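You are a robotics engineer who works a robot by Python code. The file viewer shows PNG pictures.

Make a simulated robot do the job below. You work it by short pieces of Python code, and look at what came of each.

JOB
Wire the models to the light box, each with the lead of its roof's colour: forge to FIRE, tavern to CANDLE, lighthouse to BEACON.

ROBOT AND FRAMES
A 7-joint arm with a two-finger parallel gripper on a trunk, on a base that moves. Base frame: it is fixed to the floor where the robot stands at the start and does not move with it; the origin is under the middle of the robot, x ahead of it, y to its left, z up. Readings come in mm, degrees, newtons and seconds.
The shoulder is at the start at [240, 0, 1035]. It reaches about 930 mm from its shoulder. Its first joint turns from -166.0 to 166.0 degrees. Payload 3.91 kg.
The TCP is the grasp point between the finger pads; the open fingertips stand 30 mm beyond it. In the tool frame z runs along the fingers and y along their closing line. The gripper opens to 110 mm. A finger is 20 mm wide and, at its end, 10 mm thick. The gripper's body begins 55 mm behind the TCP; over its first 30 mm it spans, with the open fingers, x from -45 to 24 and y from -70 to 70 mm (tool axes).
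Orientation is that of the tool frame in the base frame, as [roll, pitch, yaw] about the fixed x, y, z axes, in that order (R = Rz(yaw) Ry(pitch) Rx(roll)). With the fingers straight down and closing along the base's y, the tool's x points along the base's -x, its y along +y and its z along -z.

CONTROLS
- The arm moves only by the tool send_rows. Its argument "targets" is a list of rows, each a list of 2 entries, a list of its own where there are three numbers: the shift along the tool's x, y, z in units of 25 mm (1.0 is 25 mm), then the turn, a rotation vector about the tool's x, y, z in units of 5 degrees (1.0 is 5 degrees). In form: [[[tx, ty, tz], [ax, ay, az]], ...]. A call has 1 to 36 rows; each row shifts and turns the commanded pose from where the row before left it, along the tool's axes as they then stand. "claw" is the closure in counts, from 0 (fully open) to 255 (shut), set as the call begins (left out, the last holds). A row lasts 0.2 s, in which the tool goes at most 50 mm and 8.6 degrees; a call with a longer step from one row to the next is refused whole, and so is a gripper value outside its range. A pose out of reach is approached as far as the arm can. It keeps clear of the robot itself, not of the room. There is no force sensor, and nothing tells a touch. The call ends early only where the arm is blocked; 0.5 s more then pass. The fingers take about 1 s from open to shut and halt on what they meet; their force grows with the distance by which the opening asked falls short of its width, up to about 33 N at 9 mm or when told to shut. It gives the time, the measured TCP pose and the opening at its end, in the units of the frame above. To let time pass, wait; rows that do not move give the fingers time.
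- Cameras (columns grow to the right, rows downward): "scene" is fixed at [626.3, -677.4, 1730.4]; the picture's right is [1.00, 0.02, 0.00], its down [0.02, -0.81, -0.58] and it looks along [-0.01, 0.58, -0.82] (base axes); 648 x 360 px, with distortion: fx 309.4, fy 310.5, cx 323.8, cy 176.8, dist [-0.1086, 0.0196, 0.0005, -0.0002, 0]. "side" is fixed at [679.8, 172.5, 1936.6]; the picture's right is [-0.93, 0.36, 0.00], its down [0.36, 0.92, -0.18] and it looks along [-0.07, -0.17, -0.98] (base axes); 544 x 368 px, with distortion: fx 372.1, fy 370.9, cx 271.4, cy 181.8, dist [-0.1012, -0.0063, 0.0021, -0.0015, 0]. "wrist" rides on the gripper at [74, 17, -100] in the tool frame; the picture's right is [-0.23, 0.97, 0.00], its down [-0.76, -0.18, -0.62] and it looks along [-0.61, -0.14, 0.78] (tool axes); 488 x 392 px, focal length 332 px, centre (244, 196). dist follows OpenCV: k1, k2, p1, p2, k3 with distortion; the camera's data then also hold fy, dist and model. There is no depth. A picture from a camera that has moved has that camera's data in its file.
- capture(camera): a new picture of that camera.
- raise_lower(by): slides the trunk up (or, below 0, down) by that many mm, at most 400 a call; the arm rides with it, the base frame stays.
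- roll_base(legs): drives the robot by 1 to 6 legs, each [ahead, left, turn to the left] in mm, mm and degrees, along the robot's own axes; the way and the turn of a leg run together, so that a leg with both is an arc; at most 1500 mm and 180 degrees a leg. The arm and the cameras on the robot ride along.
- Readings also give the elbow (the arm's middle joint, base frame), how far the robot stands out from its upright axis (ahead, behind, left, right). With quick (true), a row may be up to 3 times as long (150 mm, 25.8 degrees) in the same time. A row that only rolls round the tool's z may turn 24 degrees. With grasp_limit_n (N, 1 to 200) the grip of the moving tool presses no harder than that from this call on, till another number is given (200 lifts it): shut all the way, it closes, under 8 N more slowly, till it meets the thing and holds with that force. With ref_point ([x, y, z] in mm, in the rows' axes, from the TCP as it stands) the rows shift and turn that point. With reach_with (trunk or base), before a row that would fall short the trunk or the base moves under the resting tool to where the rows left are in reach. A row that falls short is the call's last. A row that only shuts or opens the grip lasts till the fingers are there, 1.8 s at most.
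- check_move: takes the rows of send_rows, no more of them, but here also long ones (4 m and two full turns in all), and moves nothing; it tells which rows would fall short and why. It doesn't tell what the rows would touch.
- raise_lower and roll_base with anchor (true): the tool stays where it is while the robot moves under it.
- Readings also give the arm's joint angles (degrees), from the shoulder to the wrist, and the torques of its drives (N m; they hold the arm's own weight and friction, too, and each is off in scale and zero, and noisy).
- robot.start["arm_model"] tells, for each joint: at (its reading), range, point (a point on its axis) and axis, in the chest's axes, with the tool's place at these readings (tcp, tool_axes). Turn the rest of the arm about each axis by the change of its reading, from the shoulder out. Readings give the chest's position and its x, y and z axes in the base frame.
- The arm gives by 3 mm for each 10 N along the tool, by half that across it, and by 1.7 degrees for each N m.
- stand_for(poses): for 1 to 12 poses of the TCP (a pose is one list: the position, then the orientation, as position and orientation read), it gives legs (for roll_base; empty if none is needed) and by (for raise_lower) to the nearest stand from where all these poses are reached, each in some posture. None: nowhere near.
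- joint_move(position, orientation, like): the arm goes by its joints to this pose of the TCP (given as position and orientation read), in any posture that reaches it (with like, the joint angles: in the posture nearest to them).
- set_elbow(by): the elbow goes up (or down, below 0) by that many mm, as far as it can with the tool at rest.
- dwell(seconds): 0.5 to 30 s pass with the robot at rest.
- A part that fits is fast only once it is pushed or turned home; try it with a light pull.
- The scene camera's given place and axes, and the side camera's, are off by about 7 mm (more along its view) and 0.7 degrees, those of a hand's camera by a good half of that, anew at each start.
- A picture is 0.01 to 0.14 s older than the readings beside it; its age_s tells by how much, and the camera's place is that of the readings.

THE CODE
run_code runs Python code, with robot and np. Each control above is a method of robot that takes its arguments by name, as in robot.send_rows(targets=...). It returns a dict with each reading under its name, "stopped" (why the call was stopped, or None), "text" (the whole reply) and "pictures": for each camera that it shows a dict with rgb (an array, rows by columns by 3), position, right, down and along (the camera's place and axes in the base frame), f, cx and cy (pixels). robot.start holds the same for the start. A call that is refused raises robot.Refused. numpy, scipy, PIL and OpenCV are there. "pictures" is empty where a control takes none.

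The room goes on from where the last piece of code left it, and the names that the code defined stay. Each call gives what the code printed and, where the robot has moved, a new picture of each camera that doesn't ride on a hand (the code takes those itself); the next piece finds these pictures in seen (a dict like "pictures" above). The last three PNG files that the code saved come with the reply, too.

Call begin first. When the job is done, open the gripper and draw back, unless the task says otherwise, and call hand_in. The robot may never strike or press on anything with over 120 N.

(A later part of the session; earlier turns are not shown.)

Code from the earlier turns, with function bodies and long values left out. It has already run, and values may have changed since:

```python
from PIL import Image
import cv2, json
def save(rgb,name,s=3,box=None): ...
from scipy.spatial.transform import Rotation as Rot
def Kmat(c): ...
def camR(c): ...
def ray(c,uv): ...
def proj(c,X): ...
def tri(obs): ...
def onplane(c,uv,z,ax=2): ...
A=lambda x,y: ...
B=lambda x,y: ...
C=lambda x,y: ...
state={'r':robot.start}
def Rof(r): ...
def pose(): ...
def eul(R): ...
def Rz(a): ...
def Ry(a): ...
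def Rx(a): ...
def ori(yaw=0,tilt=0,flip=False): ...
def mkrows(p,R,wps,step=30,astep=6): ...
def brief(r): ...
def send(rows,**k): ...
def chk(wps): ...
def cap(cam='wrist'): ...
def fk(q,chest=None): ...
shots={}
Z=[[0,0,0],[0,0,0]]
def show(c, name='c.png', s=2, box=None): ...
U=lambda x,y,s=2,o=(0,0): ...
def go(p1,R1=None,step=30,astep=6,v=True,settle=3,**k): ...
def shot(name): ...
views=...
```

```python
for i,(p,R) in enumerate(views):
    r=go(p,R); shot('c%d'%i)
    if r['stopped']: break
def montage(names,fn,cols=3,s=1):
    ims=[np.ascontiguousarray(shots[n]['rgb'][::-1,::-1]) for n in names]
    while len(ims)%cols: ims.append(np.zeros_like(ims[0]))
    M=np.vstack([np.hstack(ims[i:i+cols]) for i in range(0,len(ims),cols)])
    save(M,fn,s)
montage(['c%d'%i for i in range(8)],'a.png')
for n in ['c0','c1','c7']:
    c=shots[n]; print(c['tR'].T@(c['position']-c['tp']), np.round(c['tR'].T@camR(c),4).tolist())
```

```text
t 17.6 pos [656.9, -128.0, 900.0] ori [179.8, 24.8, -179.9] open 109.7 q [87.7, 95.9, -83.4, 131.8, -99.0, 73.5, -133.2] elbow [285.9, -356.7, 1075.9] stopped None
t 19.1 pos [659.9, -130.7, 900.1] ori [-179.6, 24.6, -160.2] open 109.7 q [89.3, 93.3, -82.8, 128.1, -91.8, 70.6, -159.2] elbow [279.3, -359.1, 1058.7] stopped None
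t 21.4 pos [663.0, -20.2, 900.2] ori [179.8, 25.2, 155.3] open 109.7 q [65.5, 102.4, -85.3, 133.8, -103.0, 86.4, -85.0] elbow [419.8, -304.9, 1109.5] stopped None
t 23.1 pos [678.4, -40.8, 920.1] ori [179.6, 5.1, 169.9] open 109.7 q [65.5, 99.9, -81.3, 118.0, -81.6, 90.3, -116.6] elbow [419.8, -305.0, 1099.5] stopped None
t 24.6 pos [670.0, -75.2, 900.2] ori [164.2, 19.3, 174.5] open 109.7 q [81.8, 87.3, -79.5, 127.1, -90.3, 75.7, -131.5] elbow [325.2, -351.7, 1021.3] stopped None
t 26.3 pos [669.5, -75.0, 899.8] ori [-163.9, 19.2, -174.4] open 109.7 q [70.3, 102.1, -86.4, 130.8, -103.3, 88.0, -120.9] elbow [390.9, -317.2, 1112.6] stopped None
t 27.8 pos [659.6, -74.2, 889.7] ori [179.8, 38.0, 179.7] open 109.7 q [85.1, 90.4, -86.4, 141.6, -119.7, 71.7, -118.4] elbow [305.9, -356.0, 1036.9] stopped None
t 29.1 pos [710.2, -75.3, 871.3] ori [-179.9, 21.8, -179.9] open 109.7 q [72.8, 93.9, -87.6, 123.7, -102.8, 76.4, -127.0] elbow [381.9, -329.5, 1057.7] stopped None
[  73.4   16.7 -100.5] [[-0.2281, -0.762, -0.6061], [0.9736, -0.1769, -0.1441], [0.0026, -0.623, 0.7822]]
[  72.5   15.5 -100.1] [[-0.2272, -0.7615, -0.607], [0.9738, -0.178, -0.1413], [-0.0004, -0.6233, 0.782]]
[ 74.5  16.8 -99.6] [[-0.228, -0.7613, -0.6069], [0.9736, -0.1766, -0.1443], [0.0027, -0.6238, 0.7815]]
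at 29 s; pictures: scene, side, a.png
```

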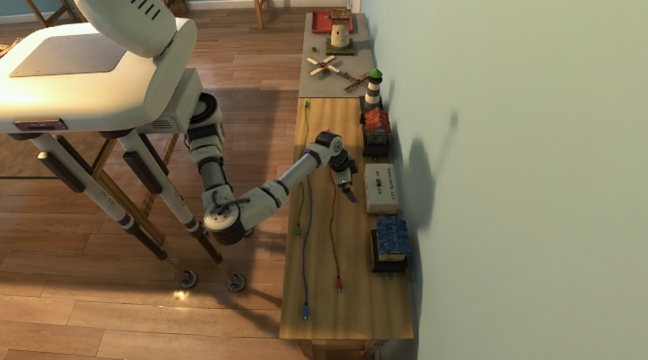

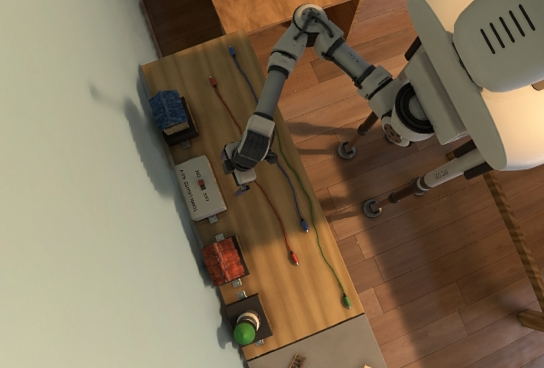

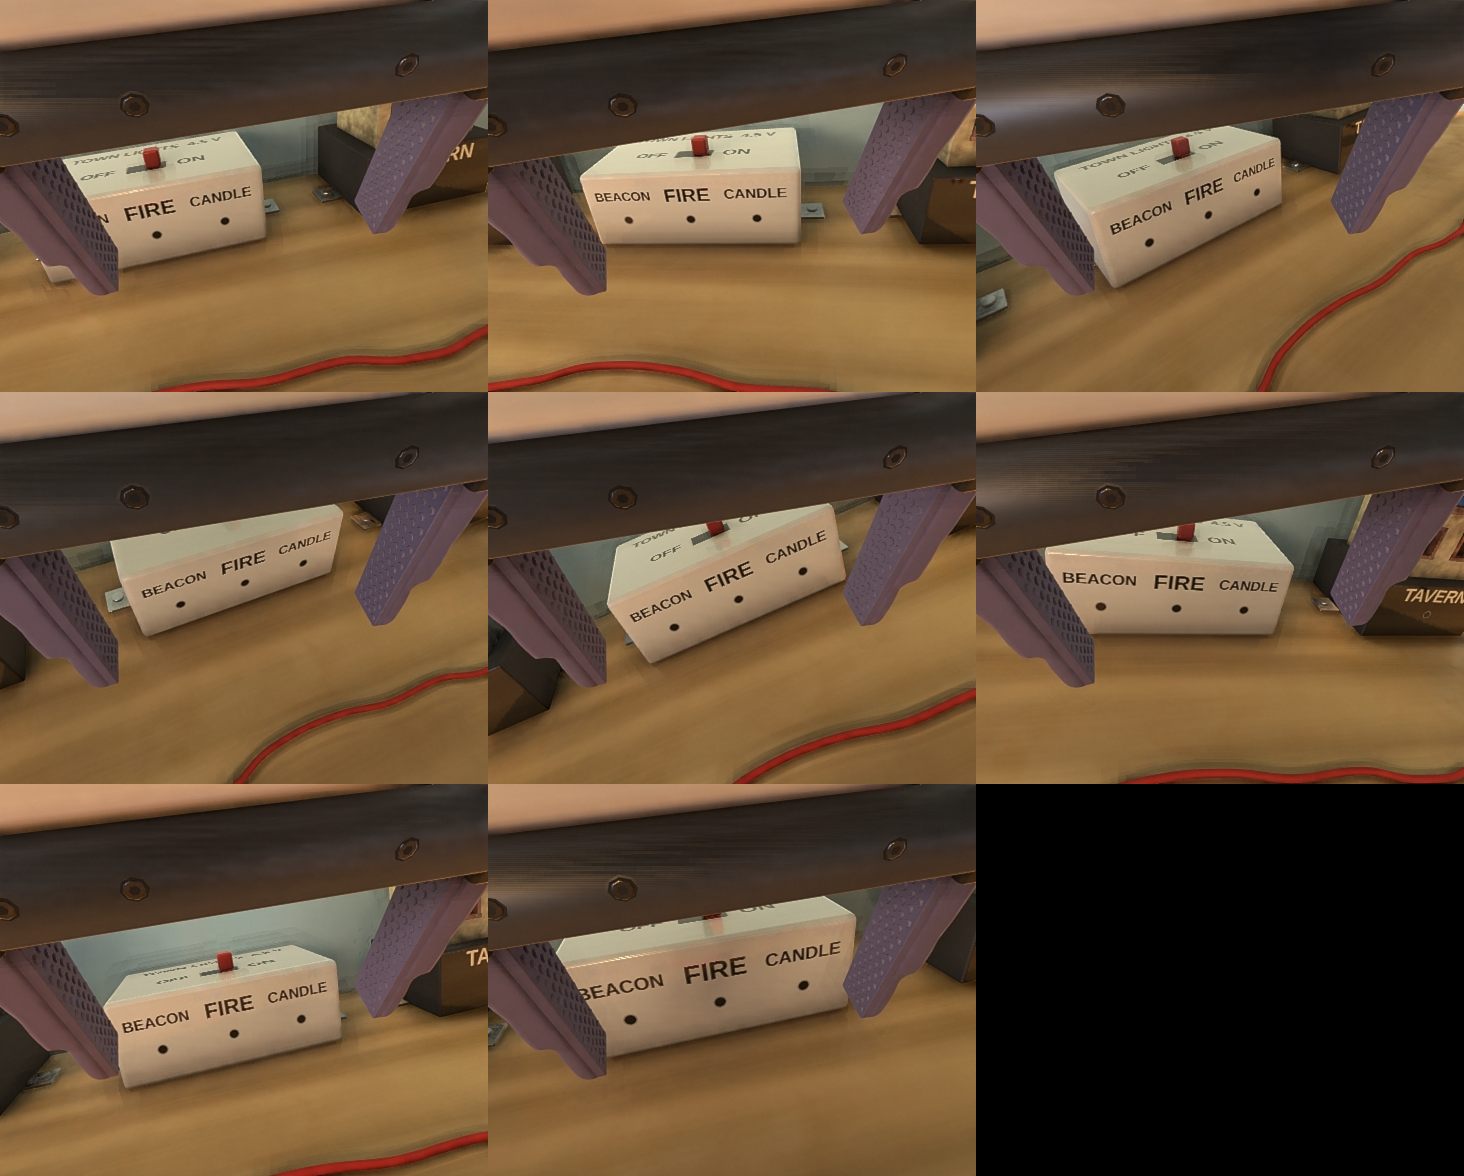

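```python
from scipy.optimize import least_squares
def gray(c): return c['rgb'].astype(float).mean(2)
def blob(c,uv,r=8):
    g=gray(c); u,v=uv
    for it in range(4):
        x0,y0=int(round(u)),int(round(v))
        ys,xs=np.mgrid[y0-r:y0+r+1,x0-r:x0+r+1]
        p=g[ys,xs]; d=np.hypot(xs-u,ys-v)
        bg=np.median(p[(d>r-1.5)&(d<=r+.5)]); lo=np.percentile(p[d<r],8)
        w=np.clip((bg-p)/(bg-lo),0,1); w=np.where(w<.15,0,w)*(d<r-.5)
        u,v=(w*xs).sum()/w.sum(),(w*ys).sum()/w.sum()
    return np.array([u,v]),2*np.sqrt(w.sum()/np.pi)
S0={}
for k,a,b in [('B',(336,509),(298,454)),('F',(459,484),(452,423)),('C',(574,458),(596,395))]:
    S0[k],e=tri([(shots['v3'],U(*a)),(shots['v4'],U(*b))]);print(k,S0[k],e)
M1=lambda x,y:(487-x%488,391-y%392)
man={'c0':{'F':(157,235),'C':(225,221)},'c1':{'B':(628,220),'F':(691,219),'C':(757,218)},'c2':{'B':(1149,243),'F':(1208,215),'C':(1257,192)},
'c3':{'B':(180,604),'F':(245,583),'C':(303,563)},'c4':{'B':(674,627),'F':(738,599),'C':(803,571)},'c5':{'B':(1101,606),'F':(1176,608),'C':(1244,610)},
'c6':{'B':(163,1049),'F':(234,1034),'C':(301,1019)},'c7':{'B':(630,1020),'F':(720,1002),'C':(803,985)}}
obs=[]
for n,d in man.items():
    for k,xy in d.items():
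        uv,dia=blob(shots[n],M1(*xy)); obs.append((n,k,uv))
for n,d in {'v3':{'B':(336,509),'F':(459,484),'C':(574,458)},'v4':{'B':(298,454),'F':(452,423),'C':(596,395)},'v5':{'C':(309,457)}}.items():
    for k,xy in d.items():
        uv,dia=blob(shots[n],U(*xy)); obs.append((n,k,uv)); print(n,k,dia)
names=[n for n in shots if 'tp' in shots[n]]
tc0=np.mean([shots[n]['tR'].T@(shots[n]['position']-shots[n]['tp']) for n in names],0)
Rc0=Rot.from_matrix([shots[n]['tR'].T@camR(shots[n]) for n in names]).mean().as_matrix()
print(tc0)
def toolpose(c,src):
    if src=='tcp': return c['tp'],c['tR']
    if src=='cam':
        R=camR(c)@Rc0.T; return c['position']-R@tc0,R
def pj(p,R,x,X,f=331.7):
    Rc=R@Rc0@Rot.from_rotvec(np.radians(x[3:6])).as_matrix(); o=p+R@(tc0+x[:3])
    q=(np.array(X)-o)@Rc
    return np.stack([244+f*q[...,0]/q[...,2],196+f*q[...,1]/q[...,2]],-1)
for src in ['tcp','cam']:
    def res(x):
        S=dict(zip('BFC',x[6:].reshape(3,3)))
        return np.concatenate([pj(*toolpose(shots[n],src),x,S[k])-uv for n,k,uv in obs]+[x[:3]/4*.3,x[3:6]/.5*.3])
    s=least_squares(res,np.r_[np.zeros(6),S0['B'],S0['F'],S0['C']])
    print(src,np.round(s.x,2).tolist(),np.sqrt(np.mean(s.fun[:-6]**2)))
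    print(s.fun[:-6].reshape(-1,2).T)
```

```text
B [752.7 -28.5 834.8] [0.5, 0.5]
F [855.2 -86.5 776.8] [0.1, 0.1]
C [ 778.4 -134.2  821.4] [0.5, 0.5]
v3 B 7.585441400045974
v3 F 7.2823576090842606
v3 C 6.96579426655948
v4 B 9.32859099504046
v4 F 8.78694200104945
v4 C 8.49858414038216
v5 C 8.492841921300743
[  74.1   16.2 -100.4]
tcp [-1.83, 0.83, 3.45, 0.18, 0.15, 0.65, 767.99, -25.11, 826.07, 767.92, -76.78, 826.03, 768.43, -128.69, 825.6] 0.6211370130825441
[[-0.3 -0.6 -0.6 -0.5 -0.9 -0.2 -0.3 -0.2  0.1 -0.   0.1 -0.1  0.  -0.1  0.4  0.4  0.4  0.2  0.2  0.2 -1.1 -0.8 -0.7 -0.2 -0.2 -0.3  1.6  1.5  1.2
   0.9]
 [ 0.3  0.3  0.7  0.8  0.6 -0.3 -0.3 -0.5  0.2  0.3  0.4 -0.4 -0.5 -0.5 -1.4 -1.2 -1.2  1.   1.   0.7  0.2  0.1  0.1 -0.1 -0.3 -0.4  0.1  0.  -0.1
   0.3]]
cam [-3.0, -0.24, -0.12, 0.78, 0.45, 0.68, 767.88, -24.1, 826.76, 767.7, -76.11, 826.83, 768.34, -128.29, 826.31] 0.7541404289036632
[[-0.8 -1.  -0.3 -0.2 -0.7  1.2  1.1  1.2 -0.  -0.1  0.  -0.7 -0.4 -0.4  1.1  1.   0.9 -0.3  0.1  0.3 -0.5 -0.2 -0.  -0.8 -0.6 -0.6  0.1  0.  -0.4
   1. ]
 [-0.3 -0.2 -0.6 -0.6 -0.9  1.5  1.7  1.6 -1.4 -1.1 -0.6 -1.3 -1.5 -1.4  0.4  0.6  0.6  0.3  0.3  0.1  0.2  0.2  0.2  0.2  0.3  0.3  0.4  0.4  0.4
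  -0. ]]
at 29 s; pictures: none, as the robot has not moved
```

```python
print('redL');chk([((640,0,930),ori(0,25)),((626,200,930),ori(45,25)),((626,200,900),ori(90,25)),((626,200,830),ori(90,25)),((626,200,880),ori(90,25)),((700,170,860),ori(0,25))])
print('redR');chk([((640,-100,930),ori(0,25)),((660,-380,900),ori(-90,25)),((660,-380,830),ori(-90,25)),((660,-380,880),ori(-90,25)),((700,-75,860),ori(0,25))])
print('blueL');chk([((640,0,930),ori(0,25)),((562,120,930),ori(45,25)),((562,120,900),ori(90,25)),((562,120,830),ori(90,25)),((562,120,880),ori(90,25)),((700,-130,860),ori(0,25))])
print('greenL');chk([((640,0,930),ori(0,25)),((562,300,930),ori(45,25)),((528,375,900),ori(90,25)),((528,375,830),ori(90,25)),((528,375,880),ori(90,25)),((700,330,860),ori(0,25))])
print('greenR');chk([((640,-100,930),ori(0,25)),((530,-220,900),ori(-90,25)),((530,-220,830),ori(-90,25)),((530,-220,880),ori(-90,25)),((700,-25,860),ori(0,25))])
print('blueR');chk([((640,-100,930),ori(0,25)),((567,-470,900),ori(-90,25)),((567,-470,830),ori(-90,25)),((567,-470,880),ori(-90,25)),((700,-290,860),ori(0,25))])
```

```text
redL
would fall short: row 8, 9, 10, 11 (row 8: joint 7 at its end (1 is at the shoulder); short by 10.0 mm and 15.0 degrees; another posture of the arm reaches the last pose; with reach_with the robot looks for a place from which the rows are in reach)
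redR
every row is in reach
blueL
would fall short: row 8, 9, 10, 11, 12 (row 8: joint 7 at its end (1 is at the shoulder); short by 11.0 mm and 17.0 degrees; another posture of the arm reaches the last pose; with reach_with the robot looks for a place from which the rows are in reach)
greenL
every row is in reach
greenR
every row is in reach
blueR
every row is in reach
at 29 s; pictures: scene, side
```

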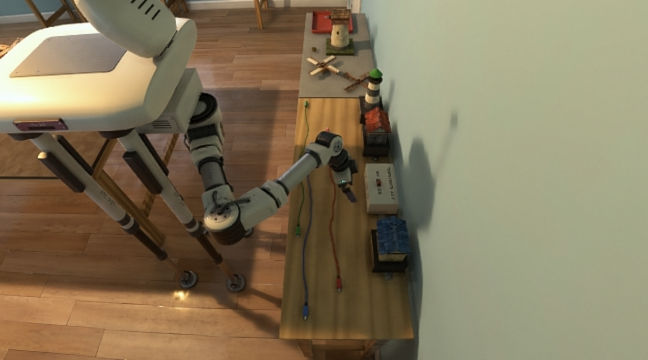

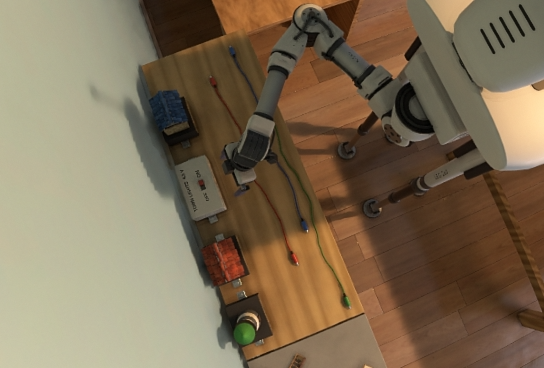

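```python
go((660,-150,930),ori(0,25))
go((660,-370,900),ori(-90,25)); shot('p0')
go((660,-390,860),ori(-90,25)); shot('p1')
go((650,-400,865),ori(-40,15)); shot('p2')
go((660,-430,870),ori(-90,-5)); shot('p3')
montage(['p0','p1','p2','p3'],'a.png',2,1.5)
```

```text
t 30.6 pos [660.1, -150.5, 929.2] ori [-179.9, 25.1, -179.8] open 109.7 q [89.1, 95.1, -78.4, 128.7, -95.1, 76.9, -138.4] elbow [277.7, -355.7, 1072.0] stopped None
t 34.5 pos [661.6, -372.4, 900.1] ori [-180.0, 24.8, 89.8] open 109.7 q [85.1, 98.9, -89.3, 101.1, -105.0, 95.8, -74.7] elbow [306.8, -351.1, 1087.8] stopped None
t 35.6 pos [659.1, -386.3, 859.2] ori [179.9, 25.4, 89.8] open 109.7 q [85.7, 96.3, -93.2, 100.4, -108.8, 92.1, -75.0] elbow [301.3, -353.3, 1069.2] stopped None
t 38.1 pos [648.1, -401.1, 867.1] ori [179.8, 14.8, 140.1] open 109.7 q [94.5, 93.6, -88.4, 98.8, -96.3, 80.3, -135.1] elbow [247.8, -362.0, 1057.3] stopped None
t 40.6 pos [661.0, -429.7, 868.4] ori [-179.7, -5.0, 90.2] open 109.7 q [83.9, 92.5, -87.5, 74.3, -83.3, 94.2, -99.4] elbow [312.5, -354.9, 1053.4] stopped None
at 41 s; pictures: scene, side, a.png
```

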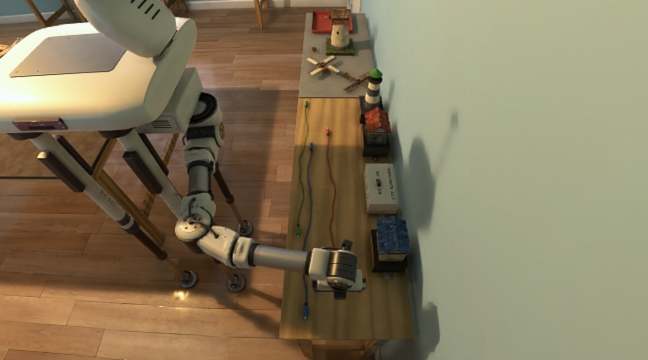

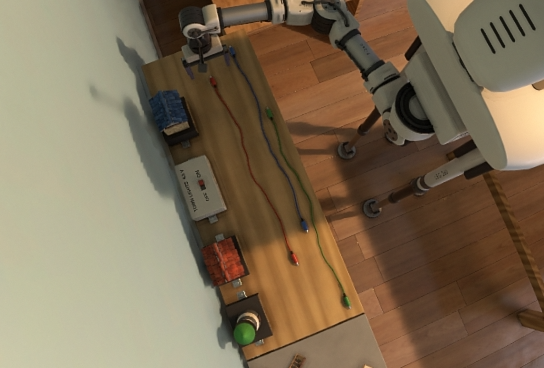

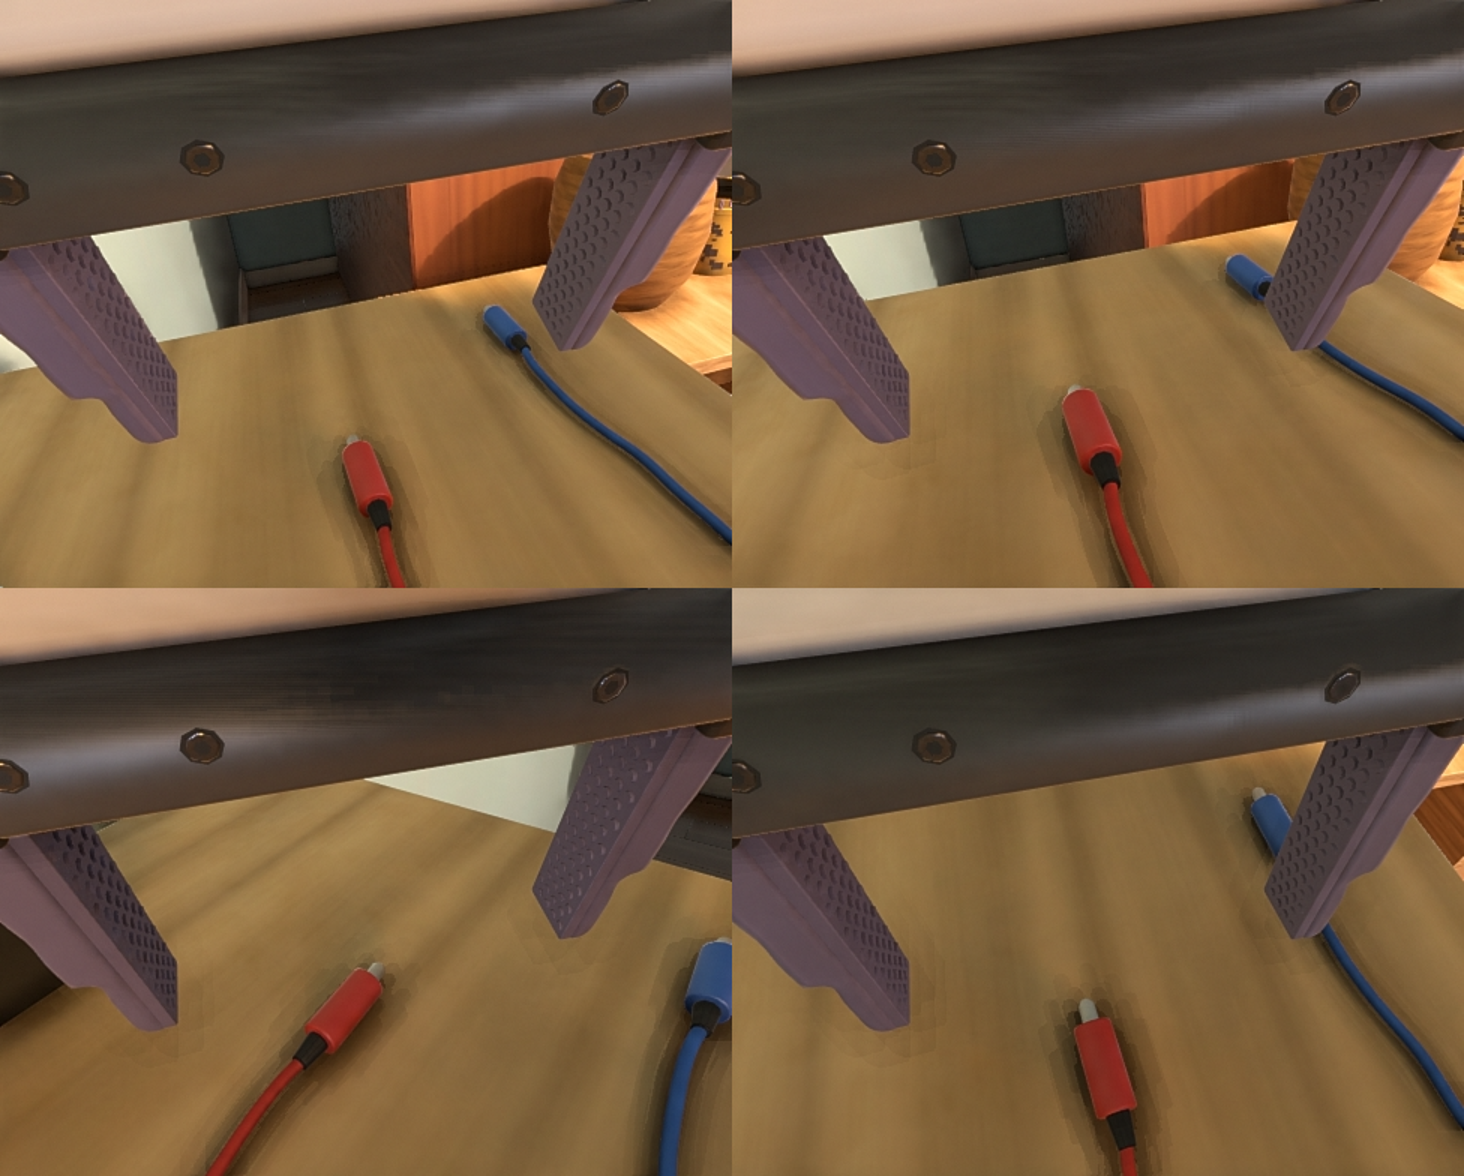

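```python
def crops(items,fn,hw=50,s=7,cols=2):
    ims=[]
    for im,(x,y) in items:
        if isinstance(im,str): im=shots[im]['rgb']
        I=Image.fromarray(np.ascontiguousarray(im[::-1,::-1])).crop((x-hw,y-hw,x+hw,y+hw)).resize((2*hw*s,2*hw*s),Image.LANCZOS)
        ims.append(np.array(I))
    while len(ims)%cols: ims.append(np.zeros_like(ims[0]))
    Image.fromarray(np.vstack([np.hstack(ims[i:i+cols]) for i in range(0,len(ims),cols)])).save(fn)
go((665,-405,860),ori(0,10)); shot('p4')
show(shots['p4'],'b.png')
crops([('p0',(245,322)),('p1',(242,292)),('p2',(230,285)),('p3',(250,322))],'a.png')
```

```text
t 44.1 pos [663.8, -408.9, 861.4] ori [179.0, 9.0, 170.5] open 109.7 q [90.1, 91.0, -85.2, 88.2, -89.3, 85.8, -172.4] elbow [277.3, -360.0, 1033.7] stopped None
at 44 s; pictures: scene, side, b.png, a.png
```

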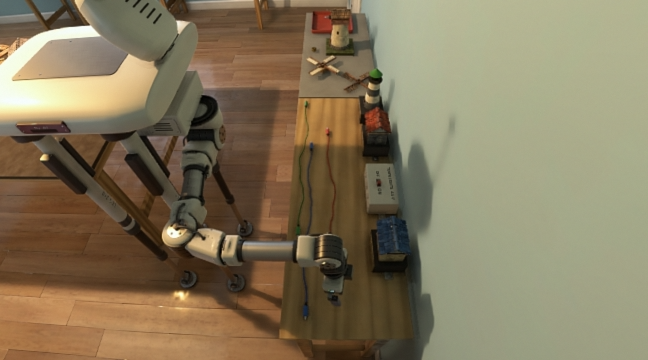

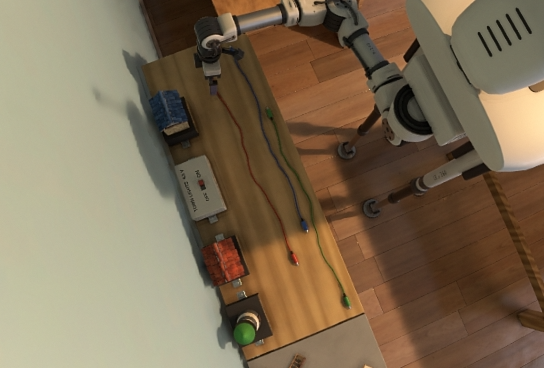

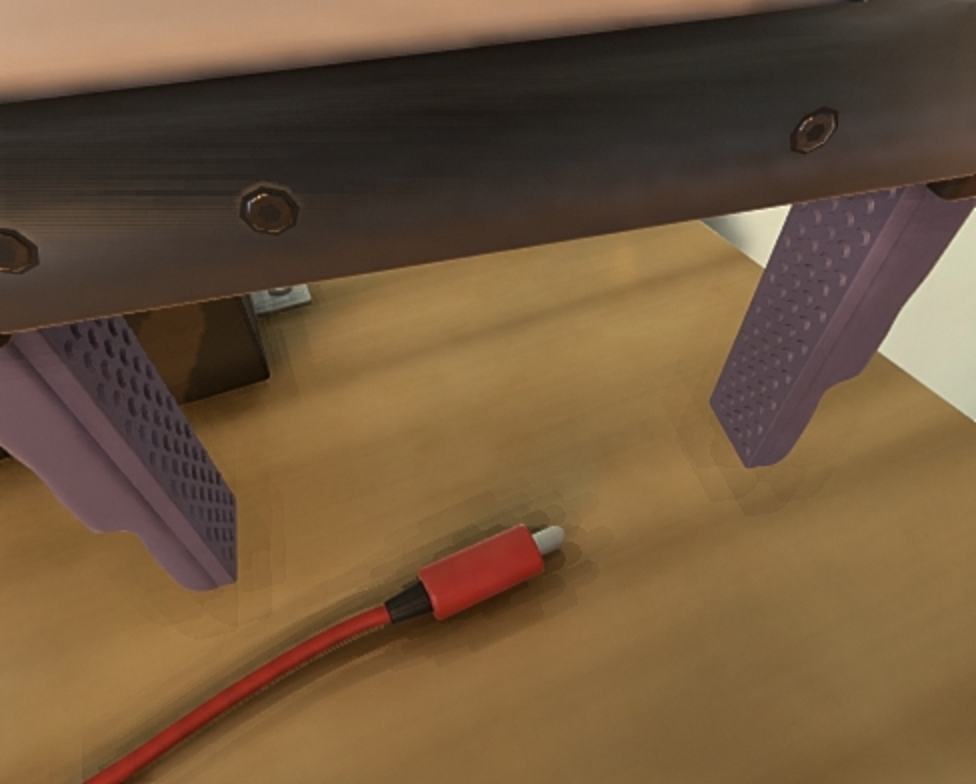

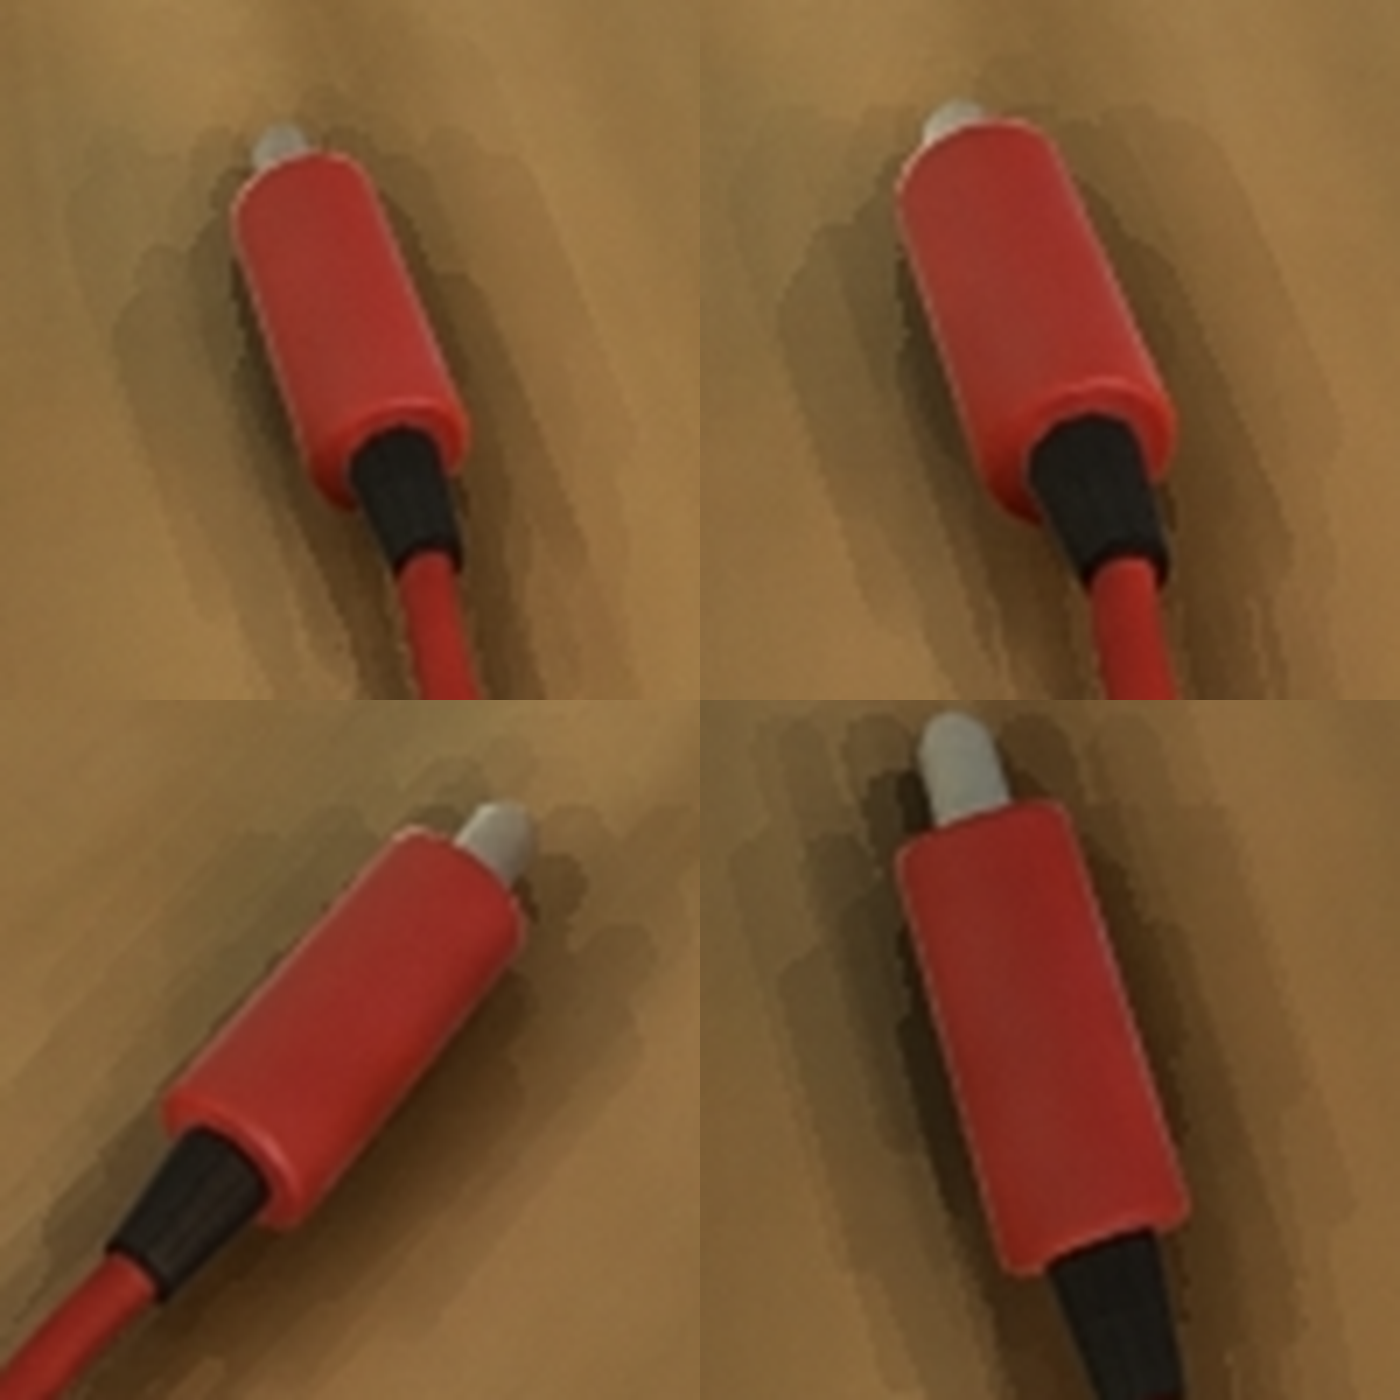

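```python
from scipy.ndimage import map_coordinates, gaussian_filter
from scipy.spatial import ConvexHull
np.set_printoptions(precision=2,suppress=True,linewidth=170)
def toolpose(c,src='avg'):
    if src=='tcp': return c['tp'],c['tR']
    R=camR(c)@Rc0.T; p=c['position']-R@tc0
    if src=='cam': return p,R
    return (p+c['tp'])/2,Rot.from_matrix([R,c['tR']]).mean().as_matrix()
HE=np.array([-2.3,0.3,1.5,0.45,0.3,0.66])
I3=np.eye(3);O3=np.zeros(3)
for X in [(10,54.85,30),(-10,54.85,30),(10,-54.85,30),(-10,-54.85,30)]:
    for he in [HE*0,HE]:
        uv=pj(O3,I3,he,X); print(X,(np.array([487,391])-uv+.5)*2,end='  ')
    print()
def basis(d):
    d=d/np.linalg.norm(d); a=np.cross(d,[0,0,1.]) if abs(d[2])<.95 else np.cross(d,[0,1.,0]); a/=np.linalg.norm(a); return d,a,np.cross(d,a)
TH=np.linspace(0,2*np.pi,48,endpoint=False)
def rings(Pf,d,prof):
    d,a,b=basis(d); cs=np.outer(np.cos(TH),a)+np.outer(np.sin(TH),b)
    return np.vstack([Pf+d*s+r*cs for s,r in prof])
def bodyprof(r,L,f=1.0): return [(0,r-f),(-.3*f,r-.3*f),(-f,r),(-L+f,r),(-L+.3*f,r-.3*f),(-L,r-f)]
def tipprof(rt,Lt): return [(0,rt)]+[(Lt-rt+rt*np.sin(a),rt*np.cos(a)) for a in np.radians([0,20,40,60,80])]
def hull(uv): return uv[ConvexHull(uv).vertices]
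def sdist(H,pts):
    e=np.roll(H,-1,0)-H; n=np.stack([e[:,1],-e[:,0]],1); n/=np.linalg.norm(n,axis=1)[:,None]+1e-12
    return ((pts[:,None,:]-H[None])*n[None]).sum(2).max(1)
def samples(H,ds=1.5):
    Hc=np.vstack([H,H[:1]]); s=np.r_[0,np.cumsum(np.linalg.norm(np.diff(Hc,axis=0),axis=1))]
    t=np.arange(0,s[-1],ds); f=lambda t:np.stack([np.interp(t%s[-1],s,Hc[:,0]),np.interp(t%s[-1],s,Hc[:,1])],1)
    e=f(t+.7)-f(t-.7); n=np.stack([e[:,1],-e[:,0]],1); n/=np.linalg.norm(n,axis=1)[:,None]
    return f(t),n
def chan(rgb,col):
    r,g,b=[rgb[...,i].astype(float) for i in range(3)]
    if col=='red': return r-1.4*g
    if col=='blue': return b-0.7*r
    if col=='green': return g-r
    if col=='tip': return b-0.42*r
def edges(F,pts,n,rad=3,thr=8):
    ts=np.arange(-rad-1,rad+1.01,.25); out=[]
    for p,m in zip(pts,n):
        q=p+np.outer(ts,m); v=map_coordinates(F,[q[:,1],q[:,0]],order=1,mode='nearest')
        g=-(v[8:]-v[:-8])/2; t=ts[4:-4]; i=np.argmax(g)
        if g[i]<thr or i==0 or i==len(g)-1: continue
        w=np.clip(g-.6*g[i],0,None)*(abs(t-t[i])<1.6); out.append(p+m*(w*t).sum()/w.sum())
    return np.array(out).reshape(-1,2)
def dirv(yaw,pit): y,p=np.radians([yaw,pit]); return np.array([np.cos(y)*np.cos(p),np.sin(y)*np.cos(p),np.sin(p)])
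def wcam(c,he=None):
    he=HE if he is None else he
    p,R=toolpose(c); Rc=R@Rc0@Rot.from_rotvec(np.radians(he[3:6])).as_matrix()
    return dict(position=p+R@(tc0+he[:3]),right=Rc[:,0],down=Rc[:,1],along=Rc[:,2],f=331.7,cx=244,cy=196)
V=lambda cx,cy,x,y,hw=50,s=7:(487-(cx-hw+(x%(2*hw*s)+.5)/s-.5),391-(cy-hw+(y%(2*hw*s)+.5)/s-.5))
tipc,e=tri([(wcam(shots['p0']),V(245,322,283,153)),(wcam(shots['p1']),V(242,292,958,135)),(wcam(shots['p2']),V(230,285,502,838)),(wcam(shots['p3']),V(250,322,958,750)),(wcam(shots['p4']),U(552,537))]);print(tipc,e)
bootc,e=tri([(wcam(shots['p0']),V(245,322,428,565)),(wcam(shots['p1']),V(242,292,1125,575)),(wcam(shots['p2']),V(230,285,135,1272)),(wcam(shots['p4']),U(388,613))]);print(bootc,e)
```

```text
(10, 54.85, 30) [231.07 583.7 ]  (10, 54.85, 30) [237.14 588.02]  
(-10, 54.85, 30) [231.71 499.34]  (-10, 54.85, 30) [236.6  502.05]  
(10, -54.85, 30) [727.05 478.33]  (10, -54.85, 30) [739.5  475.22]  
(-10, -54.85, 30) [690.7  409.86]  (-10, -54.85, 30) [701.27 405.68]  
[ 666.2  -423.47  807.39] [0.7, 0.2, 0.9, 0.3, 0.5]
[ 663.95 -379.7   806.63] [0.5, 0.5, 0.3, 0.4]
at 44 s; pictures: none, as the robot has not moved
```

```python
def pert(p,R,d): return p+d[:3],Rot.from_rotvec(np.radians(d[3:6])).as_matrix()@R
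SH=dict(r=6.5,L=30.,rt=2.75,Lt=9.5)
def plug_edges(c,p,R,he,Pf,d,col,rad=3,sh=None,occ=None):
    sh=sh or SH
    Hb=hull(pj(p,R,he,rings(Pf,d,bodyprof(sh['r'],sh['L']))))
    Hboot=hull(pj(p,R,he,rings(Pf,d,[(-sh['L'],4.6),(-sh['L']-12,3),(-sh['L']-25,3)])))
    Ht=hull(pj(p,R,he,rings(Pf,d,tipprof(sh['rt'],sh['Lt']))))
    s,n=samples(Hb); k=(sdist(Hboot,s)>1.5)
    if occ is not None: k&=~occ(s)
    eb=edges(chan(c['rgb'],col),s[k],n[k],rad)
    s,n=samples(Ht,1.0); k=sdist(Hb,s)>2.0
    if occ is not None: k&=~occ(s)
    et=edges(chan(c['rgb'],'tip'),s[k],n[k],rad,5)
    return eb,et
def plug_res(p,R,he,Pf,d,eb,et,sh=None):
    sh=sh or SH
    Hb=hull(pj(p,R,he,rings(Pf,d,bodyprof(sh['r'],sh['L']))))
    Ht=hull(pj(p,R,he,rings(Pf,d,tipprof(sh['rt'],sh['Lt']))))
    return np.r_[sdist(Hb,eb),sdist(Ht,et)]
pv=['p0','p1','p2','p3','p4']; sv=sorted(set(o[0] for o in obs)); allv=pv+sv
d0=(tipc-bootc)/np.linalg.norm(tipc-bootc)
x=np.r_[HE,768,-25,826,768,-77,826,768,-129,826,tipc-d0*6,np.degrees(np.arctan2(d0[1],d0[0])),0,6.5,30,2.75,9.5,np.zeros(6*len(allv))]
def unp(x):
    return x[:6],dict(zip('BFC',x[6:15].reshape(3,3))),x[15:18],dirv(*x[18:20]),dict(zip(['r','L','rt','Lt'],x[20:24])),{n:pert(*TP[n],x[24+6*i:30+6*i]) for i,n in enumerate(allv)}
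TP={n:toolpose(shots[n]) for n in allv}
for it,rad in enumerate([5,3,2]):
    he,S,Pf,d,sh,ps=unp(x)
    E={n:plug_edges(shots[n],*ps[n],he,Pf,d,'red',rad,sh) for n in pv}
    def res(x):
        he,S,Pf,d,sh,ps=unp(x)
        r=[(pj(*ps[n],he,S[k])-uv)/.15 for n,k,uv in obs]
        r+=[plug_res(*ps[n],he,Pf,d,*E[n],sh)/.7 for n in pv]
        r+=[he[:3]/3,he[3:]/.4,(x[24:].reshape(-1,6)/[.4,.4,.4,.1,.1,.1]).ravel()]
        return np.concatenate(r)
    s=least_squares(res,x,loss='soft_l1',f_scale=2,max_nfev=15); x=s.x
    print(x[:24],np.sqrt(np.mean(s.fun**2)))
print(x[24:].reshape(-1,6)); print(np.sqrt(np.diag(np.linalg.inv(s.jac.T@s.jac)))[:24])
he,S,Pf,d,sh,ps=unp(x)
def overlay(c,polys=(),pts=(),s=7):
    I=np.array(Image.fromarray(c['rgb']).resize((488*s,392*s),Image.BICUBIC))
    for H,colr in polys: cv2.polylines(I,[np.round((H+.5)*s-.5).astype(np.int32)],True,colr,1,cv2.LINE_AA)
    for Q,colr in pts:
        for q in np.atleast_2d(Q): cv2.circle(I,tuple(int(a) for a in np.round((q+.5)*s-.5)),2,colr,-1)
    return I
def plugpolys(p,R,he,Pf,d,sh=None):
    sh=sh or SH
    return [(hull(pj(p,R,he,rings(Pf,d,bodyprof(sh['r'],sh['L'])))),(0,255,255)),(hull(pj(p,R,he,rings(Pf,d,tipprof(sh['rt'],sh['Lt'])))),(255,255,0))]
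def cut(I,uv,hw=50,s=7):
    x,y=int(uv[0]),int(uv[1]); return np.array(Image.fromarray(I).crop(((x-hw)*s,(y-hw)*s,(x+hw)*s,(y+hw)*s)))[::-1,::-1]
def grid(ims,fn,cols=2):
    ims=list(ims)
    while len(ims)%cols: ims.append(np.zeros_like(ims[0]))
    Image.fromarray(np.vstack([np.hstack(ims[i:i+cols]) for i in range(0,len(ims),cols)])).save(fn)
grid([cut(overlay(shots[n],plugpolys(*ps[n],he,Pf,d,sh),[(E[n][0],(255,255,255)),(E[n][1],(0,0,255))]),pj(*ps[n],he,Pf-d*12)) for n in pv[1:]],'a.png')
```

```text
[  -1.45    1.48    1.43    0.3     0.09    0.52  767.82  -24.41  826.11  767.82  -76.46  826.18  767.72 -128.45  826.31  666.15 -417.22  806.42  -86.88    0.98    6.15
   28.78    2.7     8.93] 0.3650708400439548
[  -1.47    1.7     1.39    0.31    0.07    0.51  767.81  -24.29  826.08  767.81  -76.34  826.15  767.7  -128.35  826.29  666.29 -417.17  806.37  -86.91    1.06    6.15
   28.54    2.71    8.93] 0.36291805108934927
[  -1.5     1.66    1.42    0.31    0.07    0.5   767.83  -24.33  826.09  767.83  -76.38  826.17  767.73 -128.37  826.32  666.26 -417.19  806.43  -86.9     0.99    6.15
   28.57    2.71    8.93] 0.35939127614768634
[[-0.24  0.31 -0.37  0.05  0.02 -0.01]
 [ 0.13 -0.21 -0.21 -0.   -0.   -0.  ]
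 [ 0.56  0.27  0.05  0.01 -0.03  0.01]
 [-0.23 -0.31  0.2  -0.01  0.01 -0.01]
 [-0.14 -0.06  0.33 -0.01  0.01  0.02]
 [-0.07 -0.46  0.03 -0.04  0.   -0.05]
 [-0.09 -0.3   0.02  0.    0.   -0.03]
 [ 0.15  0.15  0.32 -0.01 -0.05  0.01]
 [-0.36  0.11 -0.18 -0.    0.05  0.02]
 [-0.17  0.08 -0.74  0.02  0.08  0.  ]
 [-0.06  0.31 -0.19  0.02  0.02  0.04]
 [ 0.39  0.    0.21 -0.01 -0.05  0.01]
 [ 0.32 -0.57 -0.16 -0.02 -0.   -0.02]
 [-0.06 -0.11 -0.07 -0.01  0.02 -0.02]
 [-0.14  0.27  0.29  0.04 -0.02  0.  ]
 [ 0.12  0.41  0.33  0.04 -0.05  0.04]]
[0.8  0.71 1.03 0.18 0.18 0.2  0.62 0.51 0.82 0.61 0.47 0.78 0.68 0.48 0.78 0.4  0.38 0.93 0.23 0.35 0.05 0.27 0.06 0.13]
at 44 s; pictures: a.png
```

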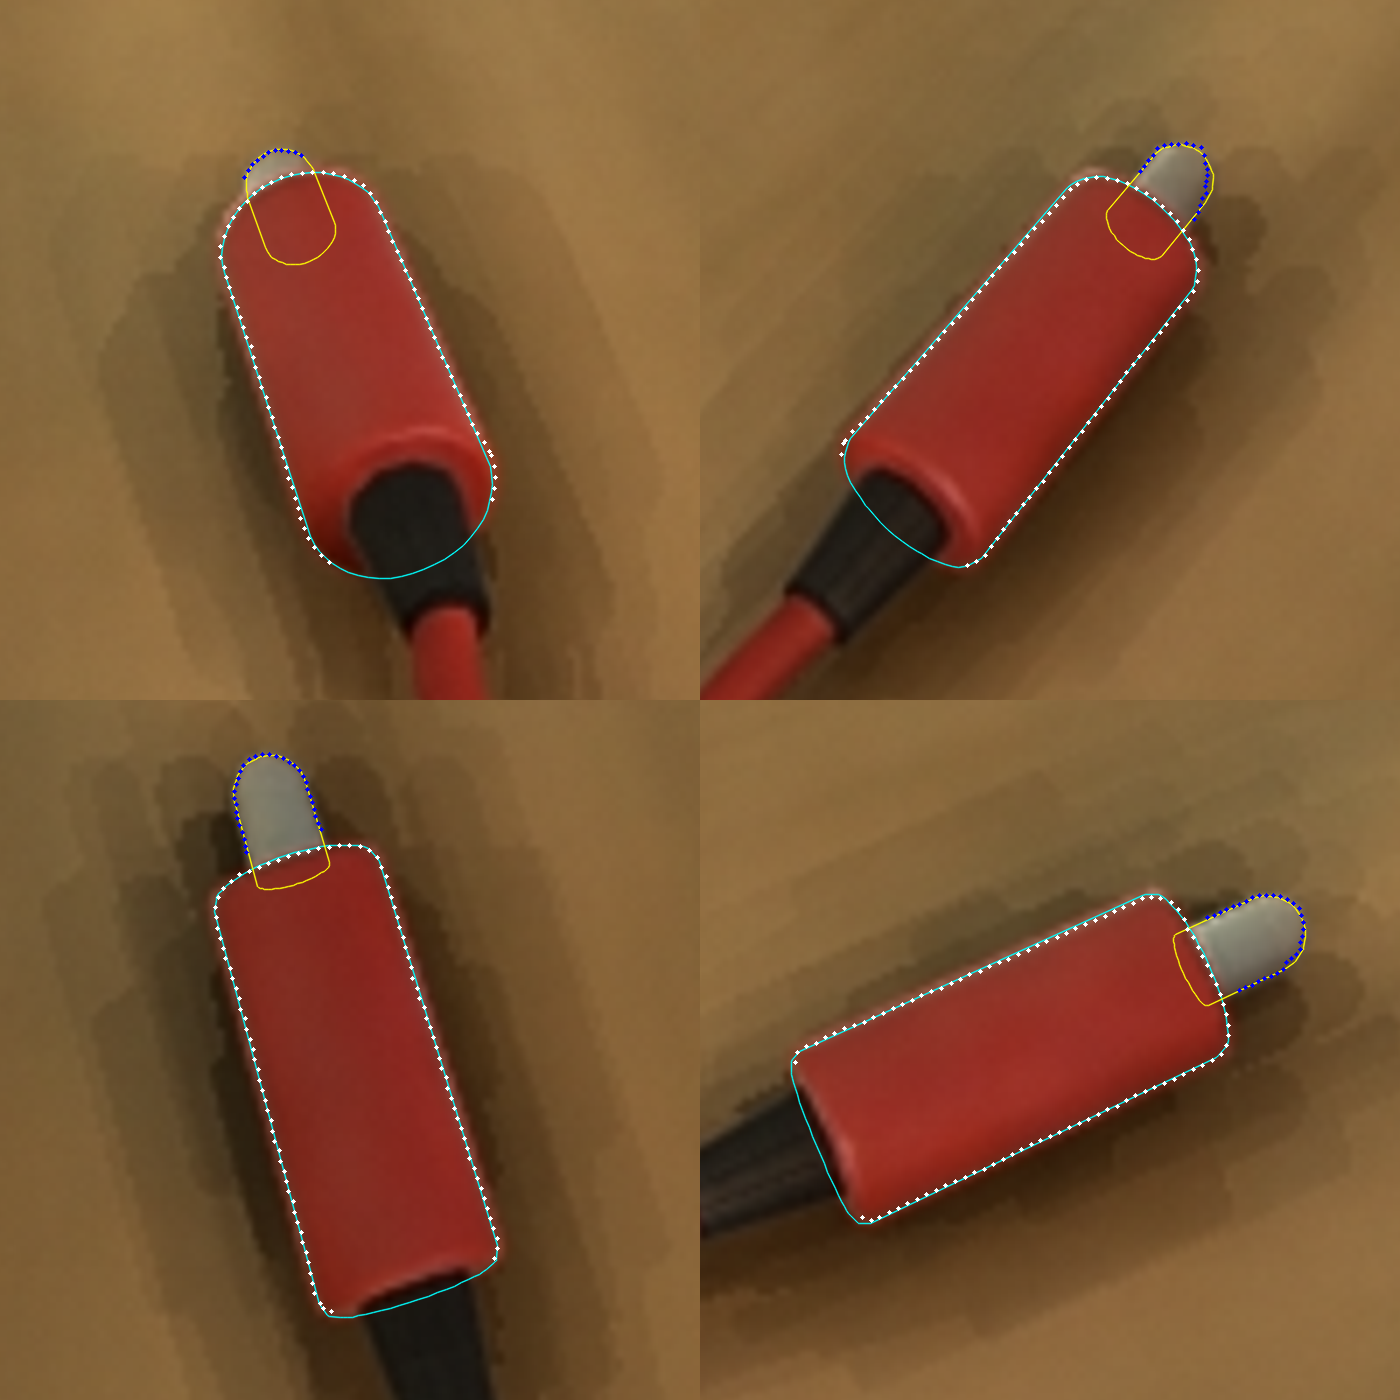

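```python
HE=x[:6].copy(); SOCK={k:v.copy() for k,v in S.items()}; SH=dict(sh); xcal=x.copy()
redR=(Pf.copy(),d.copy())
def go(p1,R1=None,step=30,astep=6,v=True,settle=3,**k):
    p,R=pose()
    if R1 is None:R1=R
    rows=mkrows(p,R,[(p1,R1)],step,astep)+[Z]*settle
    for i in range(0,len(rows),36):
        r=send(rows[i:i+36],**k)
        if r['stopped']: print('STOP',r['text']);break
    p,R=pose(); ea=np.degrees(Rot.from_matrix(R.T@R1).magnitude())
    if np.linalg.norm(p-p1)>6 or ea>2: print('SHORT?',r['text']); r['stopped']=r['stopped'] or 'short'
    if v: brief(r)
    return r
go((664,-385,880),ori(-87,25)); shot('f0')
for i,cl in enumerate([110,185,255]):
    brief(send([Z]*6,claw=cl)); shot('f%d'%(i+1))
montage(['f0','f1','f2','f3'],'a.png',2,1.5)
```

```text
t 47.5 pos [665.3, -384.0, 878.7] ori [-179.9, 24.8, 93.1] open 109.7 q [85.5, 96.1, -89.2, 100.0, -108.2, 94.6, -79.6] elbow [303.0, -355.6, 1063.9] stopped None
t 49.7 pos [665.3, -384.1, 878.7] ori [-179.9, 24.8, 93.1] open 62.1 q [85.5, 96.1, -89.2, 100.0, -108.2, 94.6, -79.6] elbow [303.0, -355.6, 1063.9] stopped None
t 51.7 pos [665.3, -384.1, 878.7] ori [-179.9, 24.8, 93.1] open 30.0 q [85.5, 96.1, -89.2, 100.0, -108.2, 94.6, -79.6] elbow [303.0, -355.6, 1063.9] stopped None
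t 53.7 pos [665.3, -384.1, 878.7] ori [-179.9, 24.8, 93.1] open 0.0 q [85.5, 96.1, -89.2, 100.0, -108.2, 94.6, -79.6] elbow [303.0, -355.6, 1063.9] stopped None
at 54 s; pictures: scene, side, a.png
```

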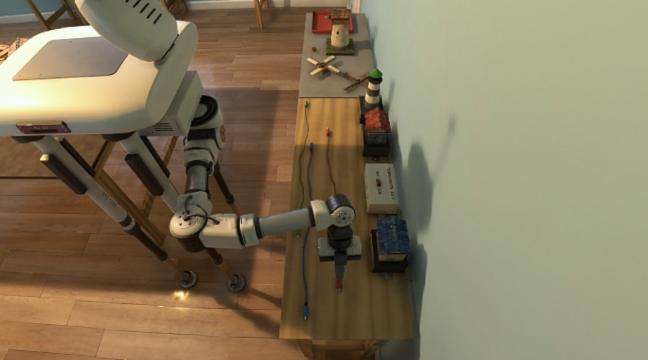

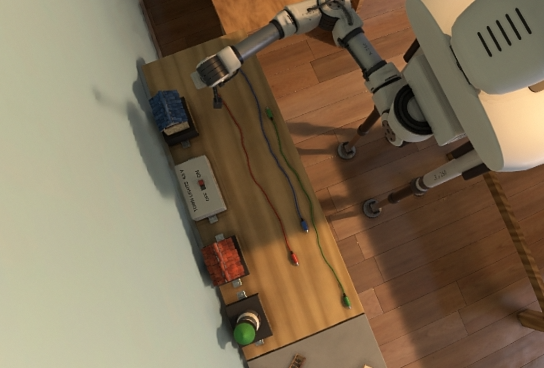

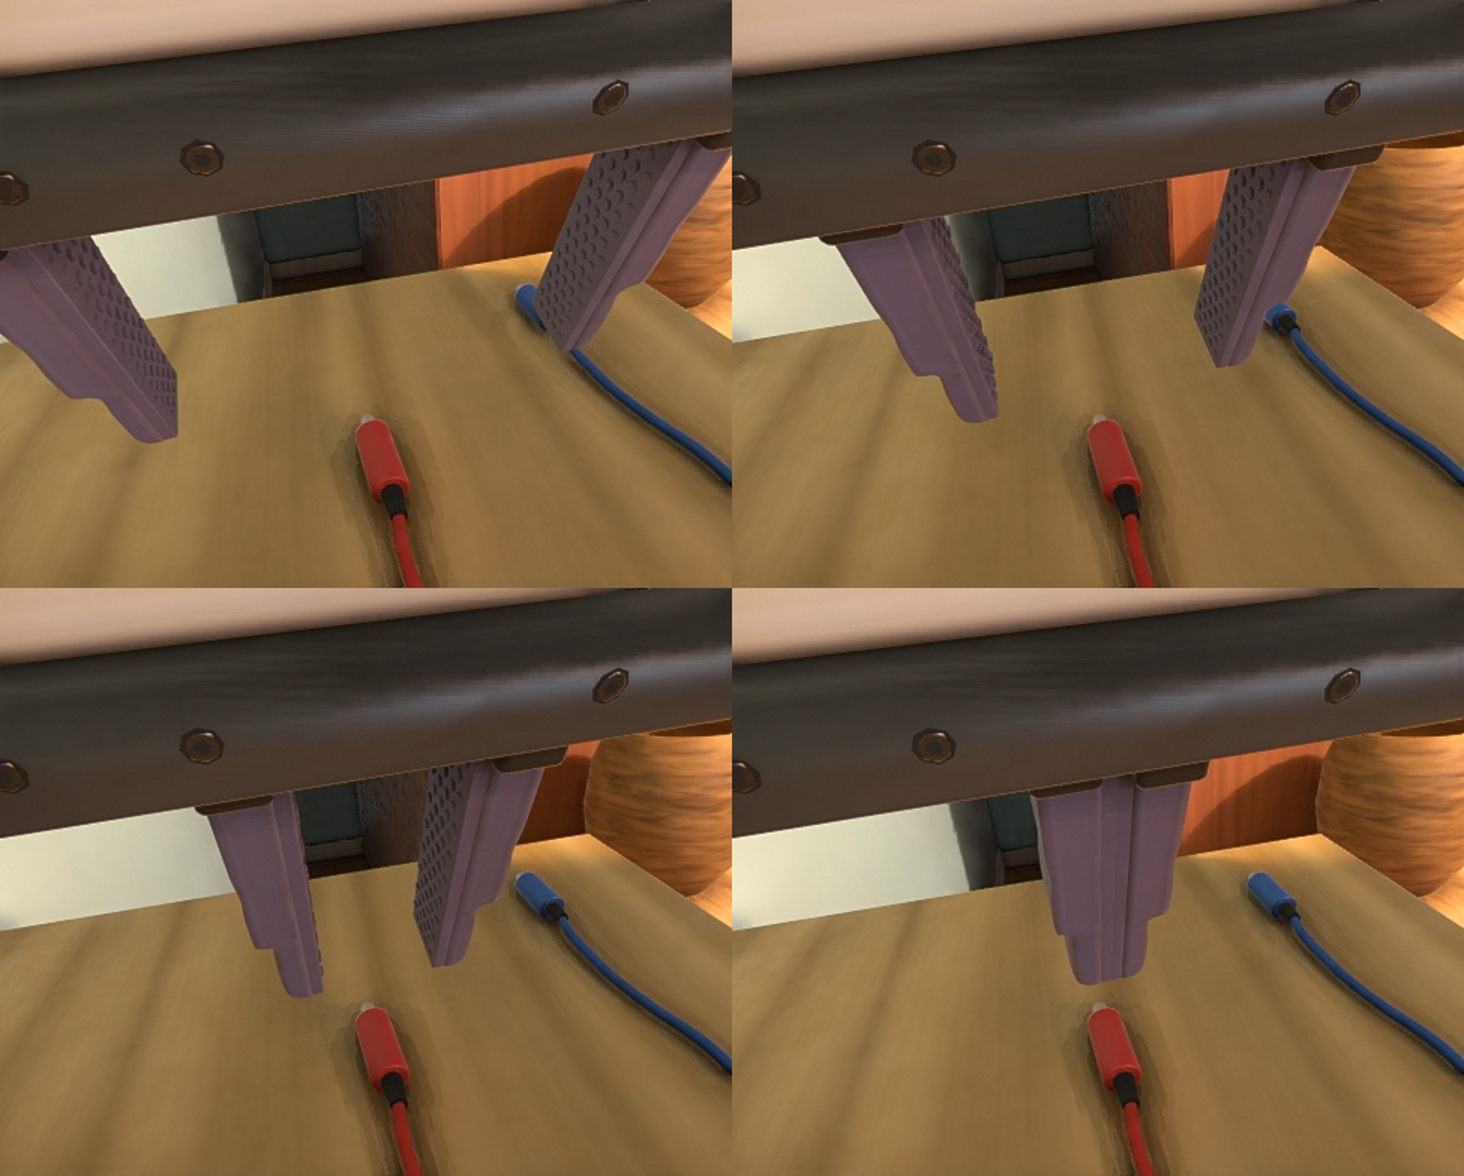

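```python
ims=[]
for n in ['f0','f1','f2']:
    c=shots[n];o=c['open']/2
    for sg in [1,-1]:
        Q=pj(O3,I3,HE,np.array([(10,sg*o,30),(-10,sg*o,30),(-10,sg*o,10),(10,sg*o,10)]))
        ctr=Q[:2].mean(0)
        ims.append(cut(overlay(c,[(Q,(0,255,0))]),ctr,35)); print(n,sg,ctr.astype(int))
grid(ims,'a.png',2)
```

```text
f0 1 [367 120]
f0 -1 [126 172]
f1 1 [310 132]
f1 -1 [174 161]
f2 1 [274 140]
f2 -1 [208 154]
at 54 s; pictures: a.png
```

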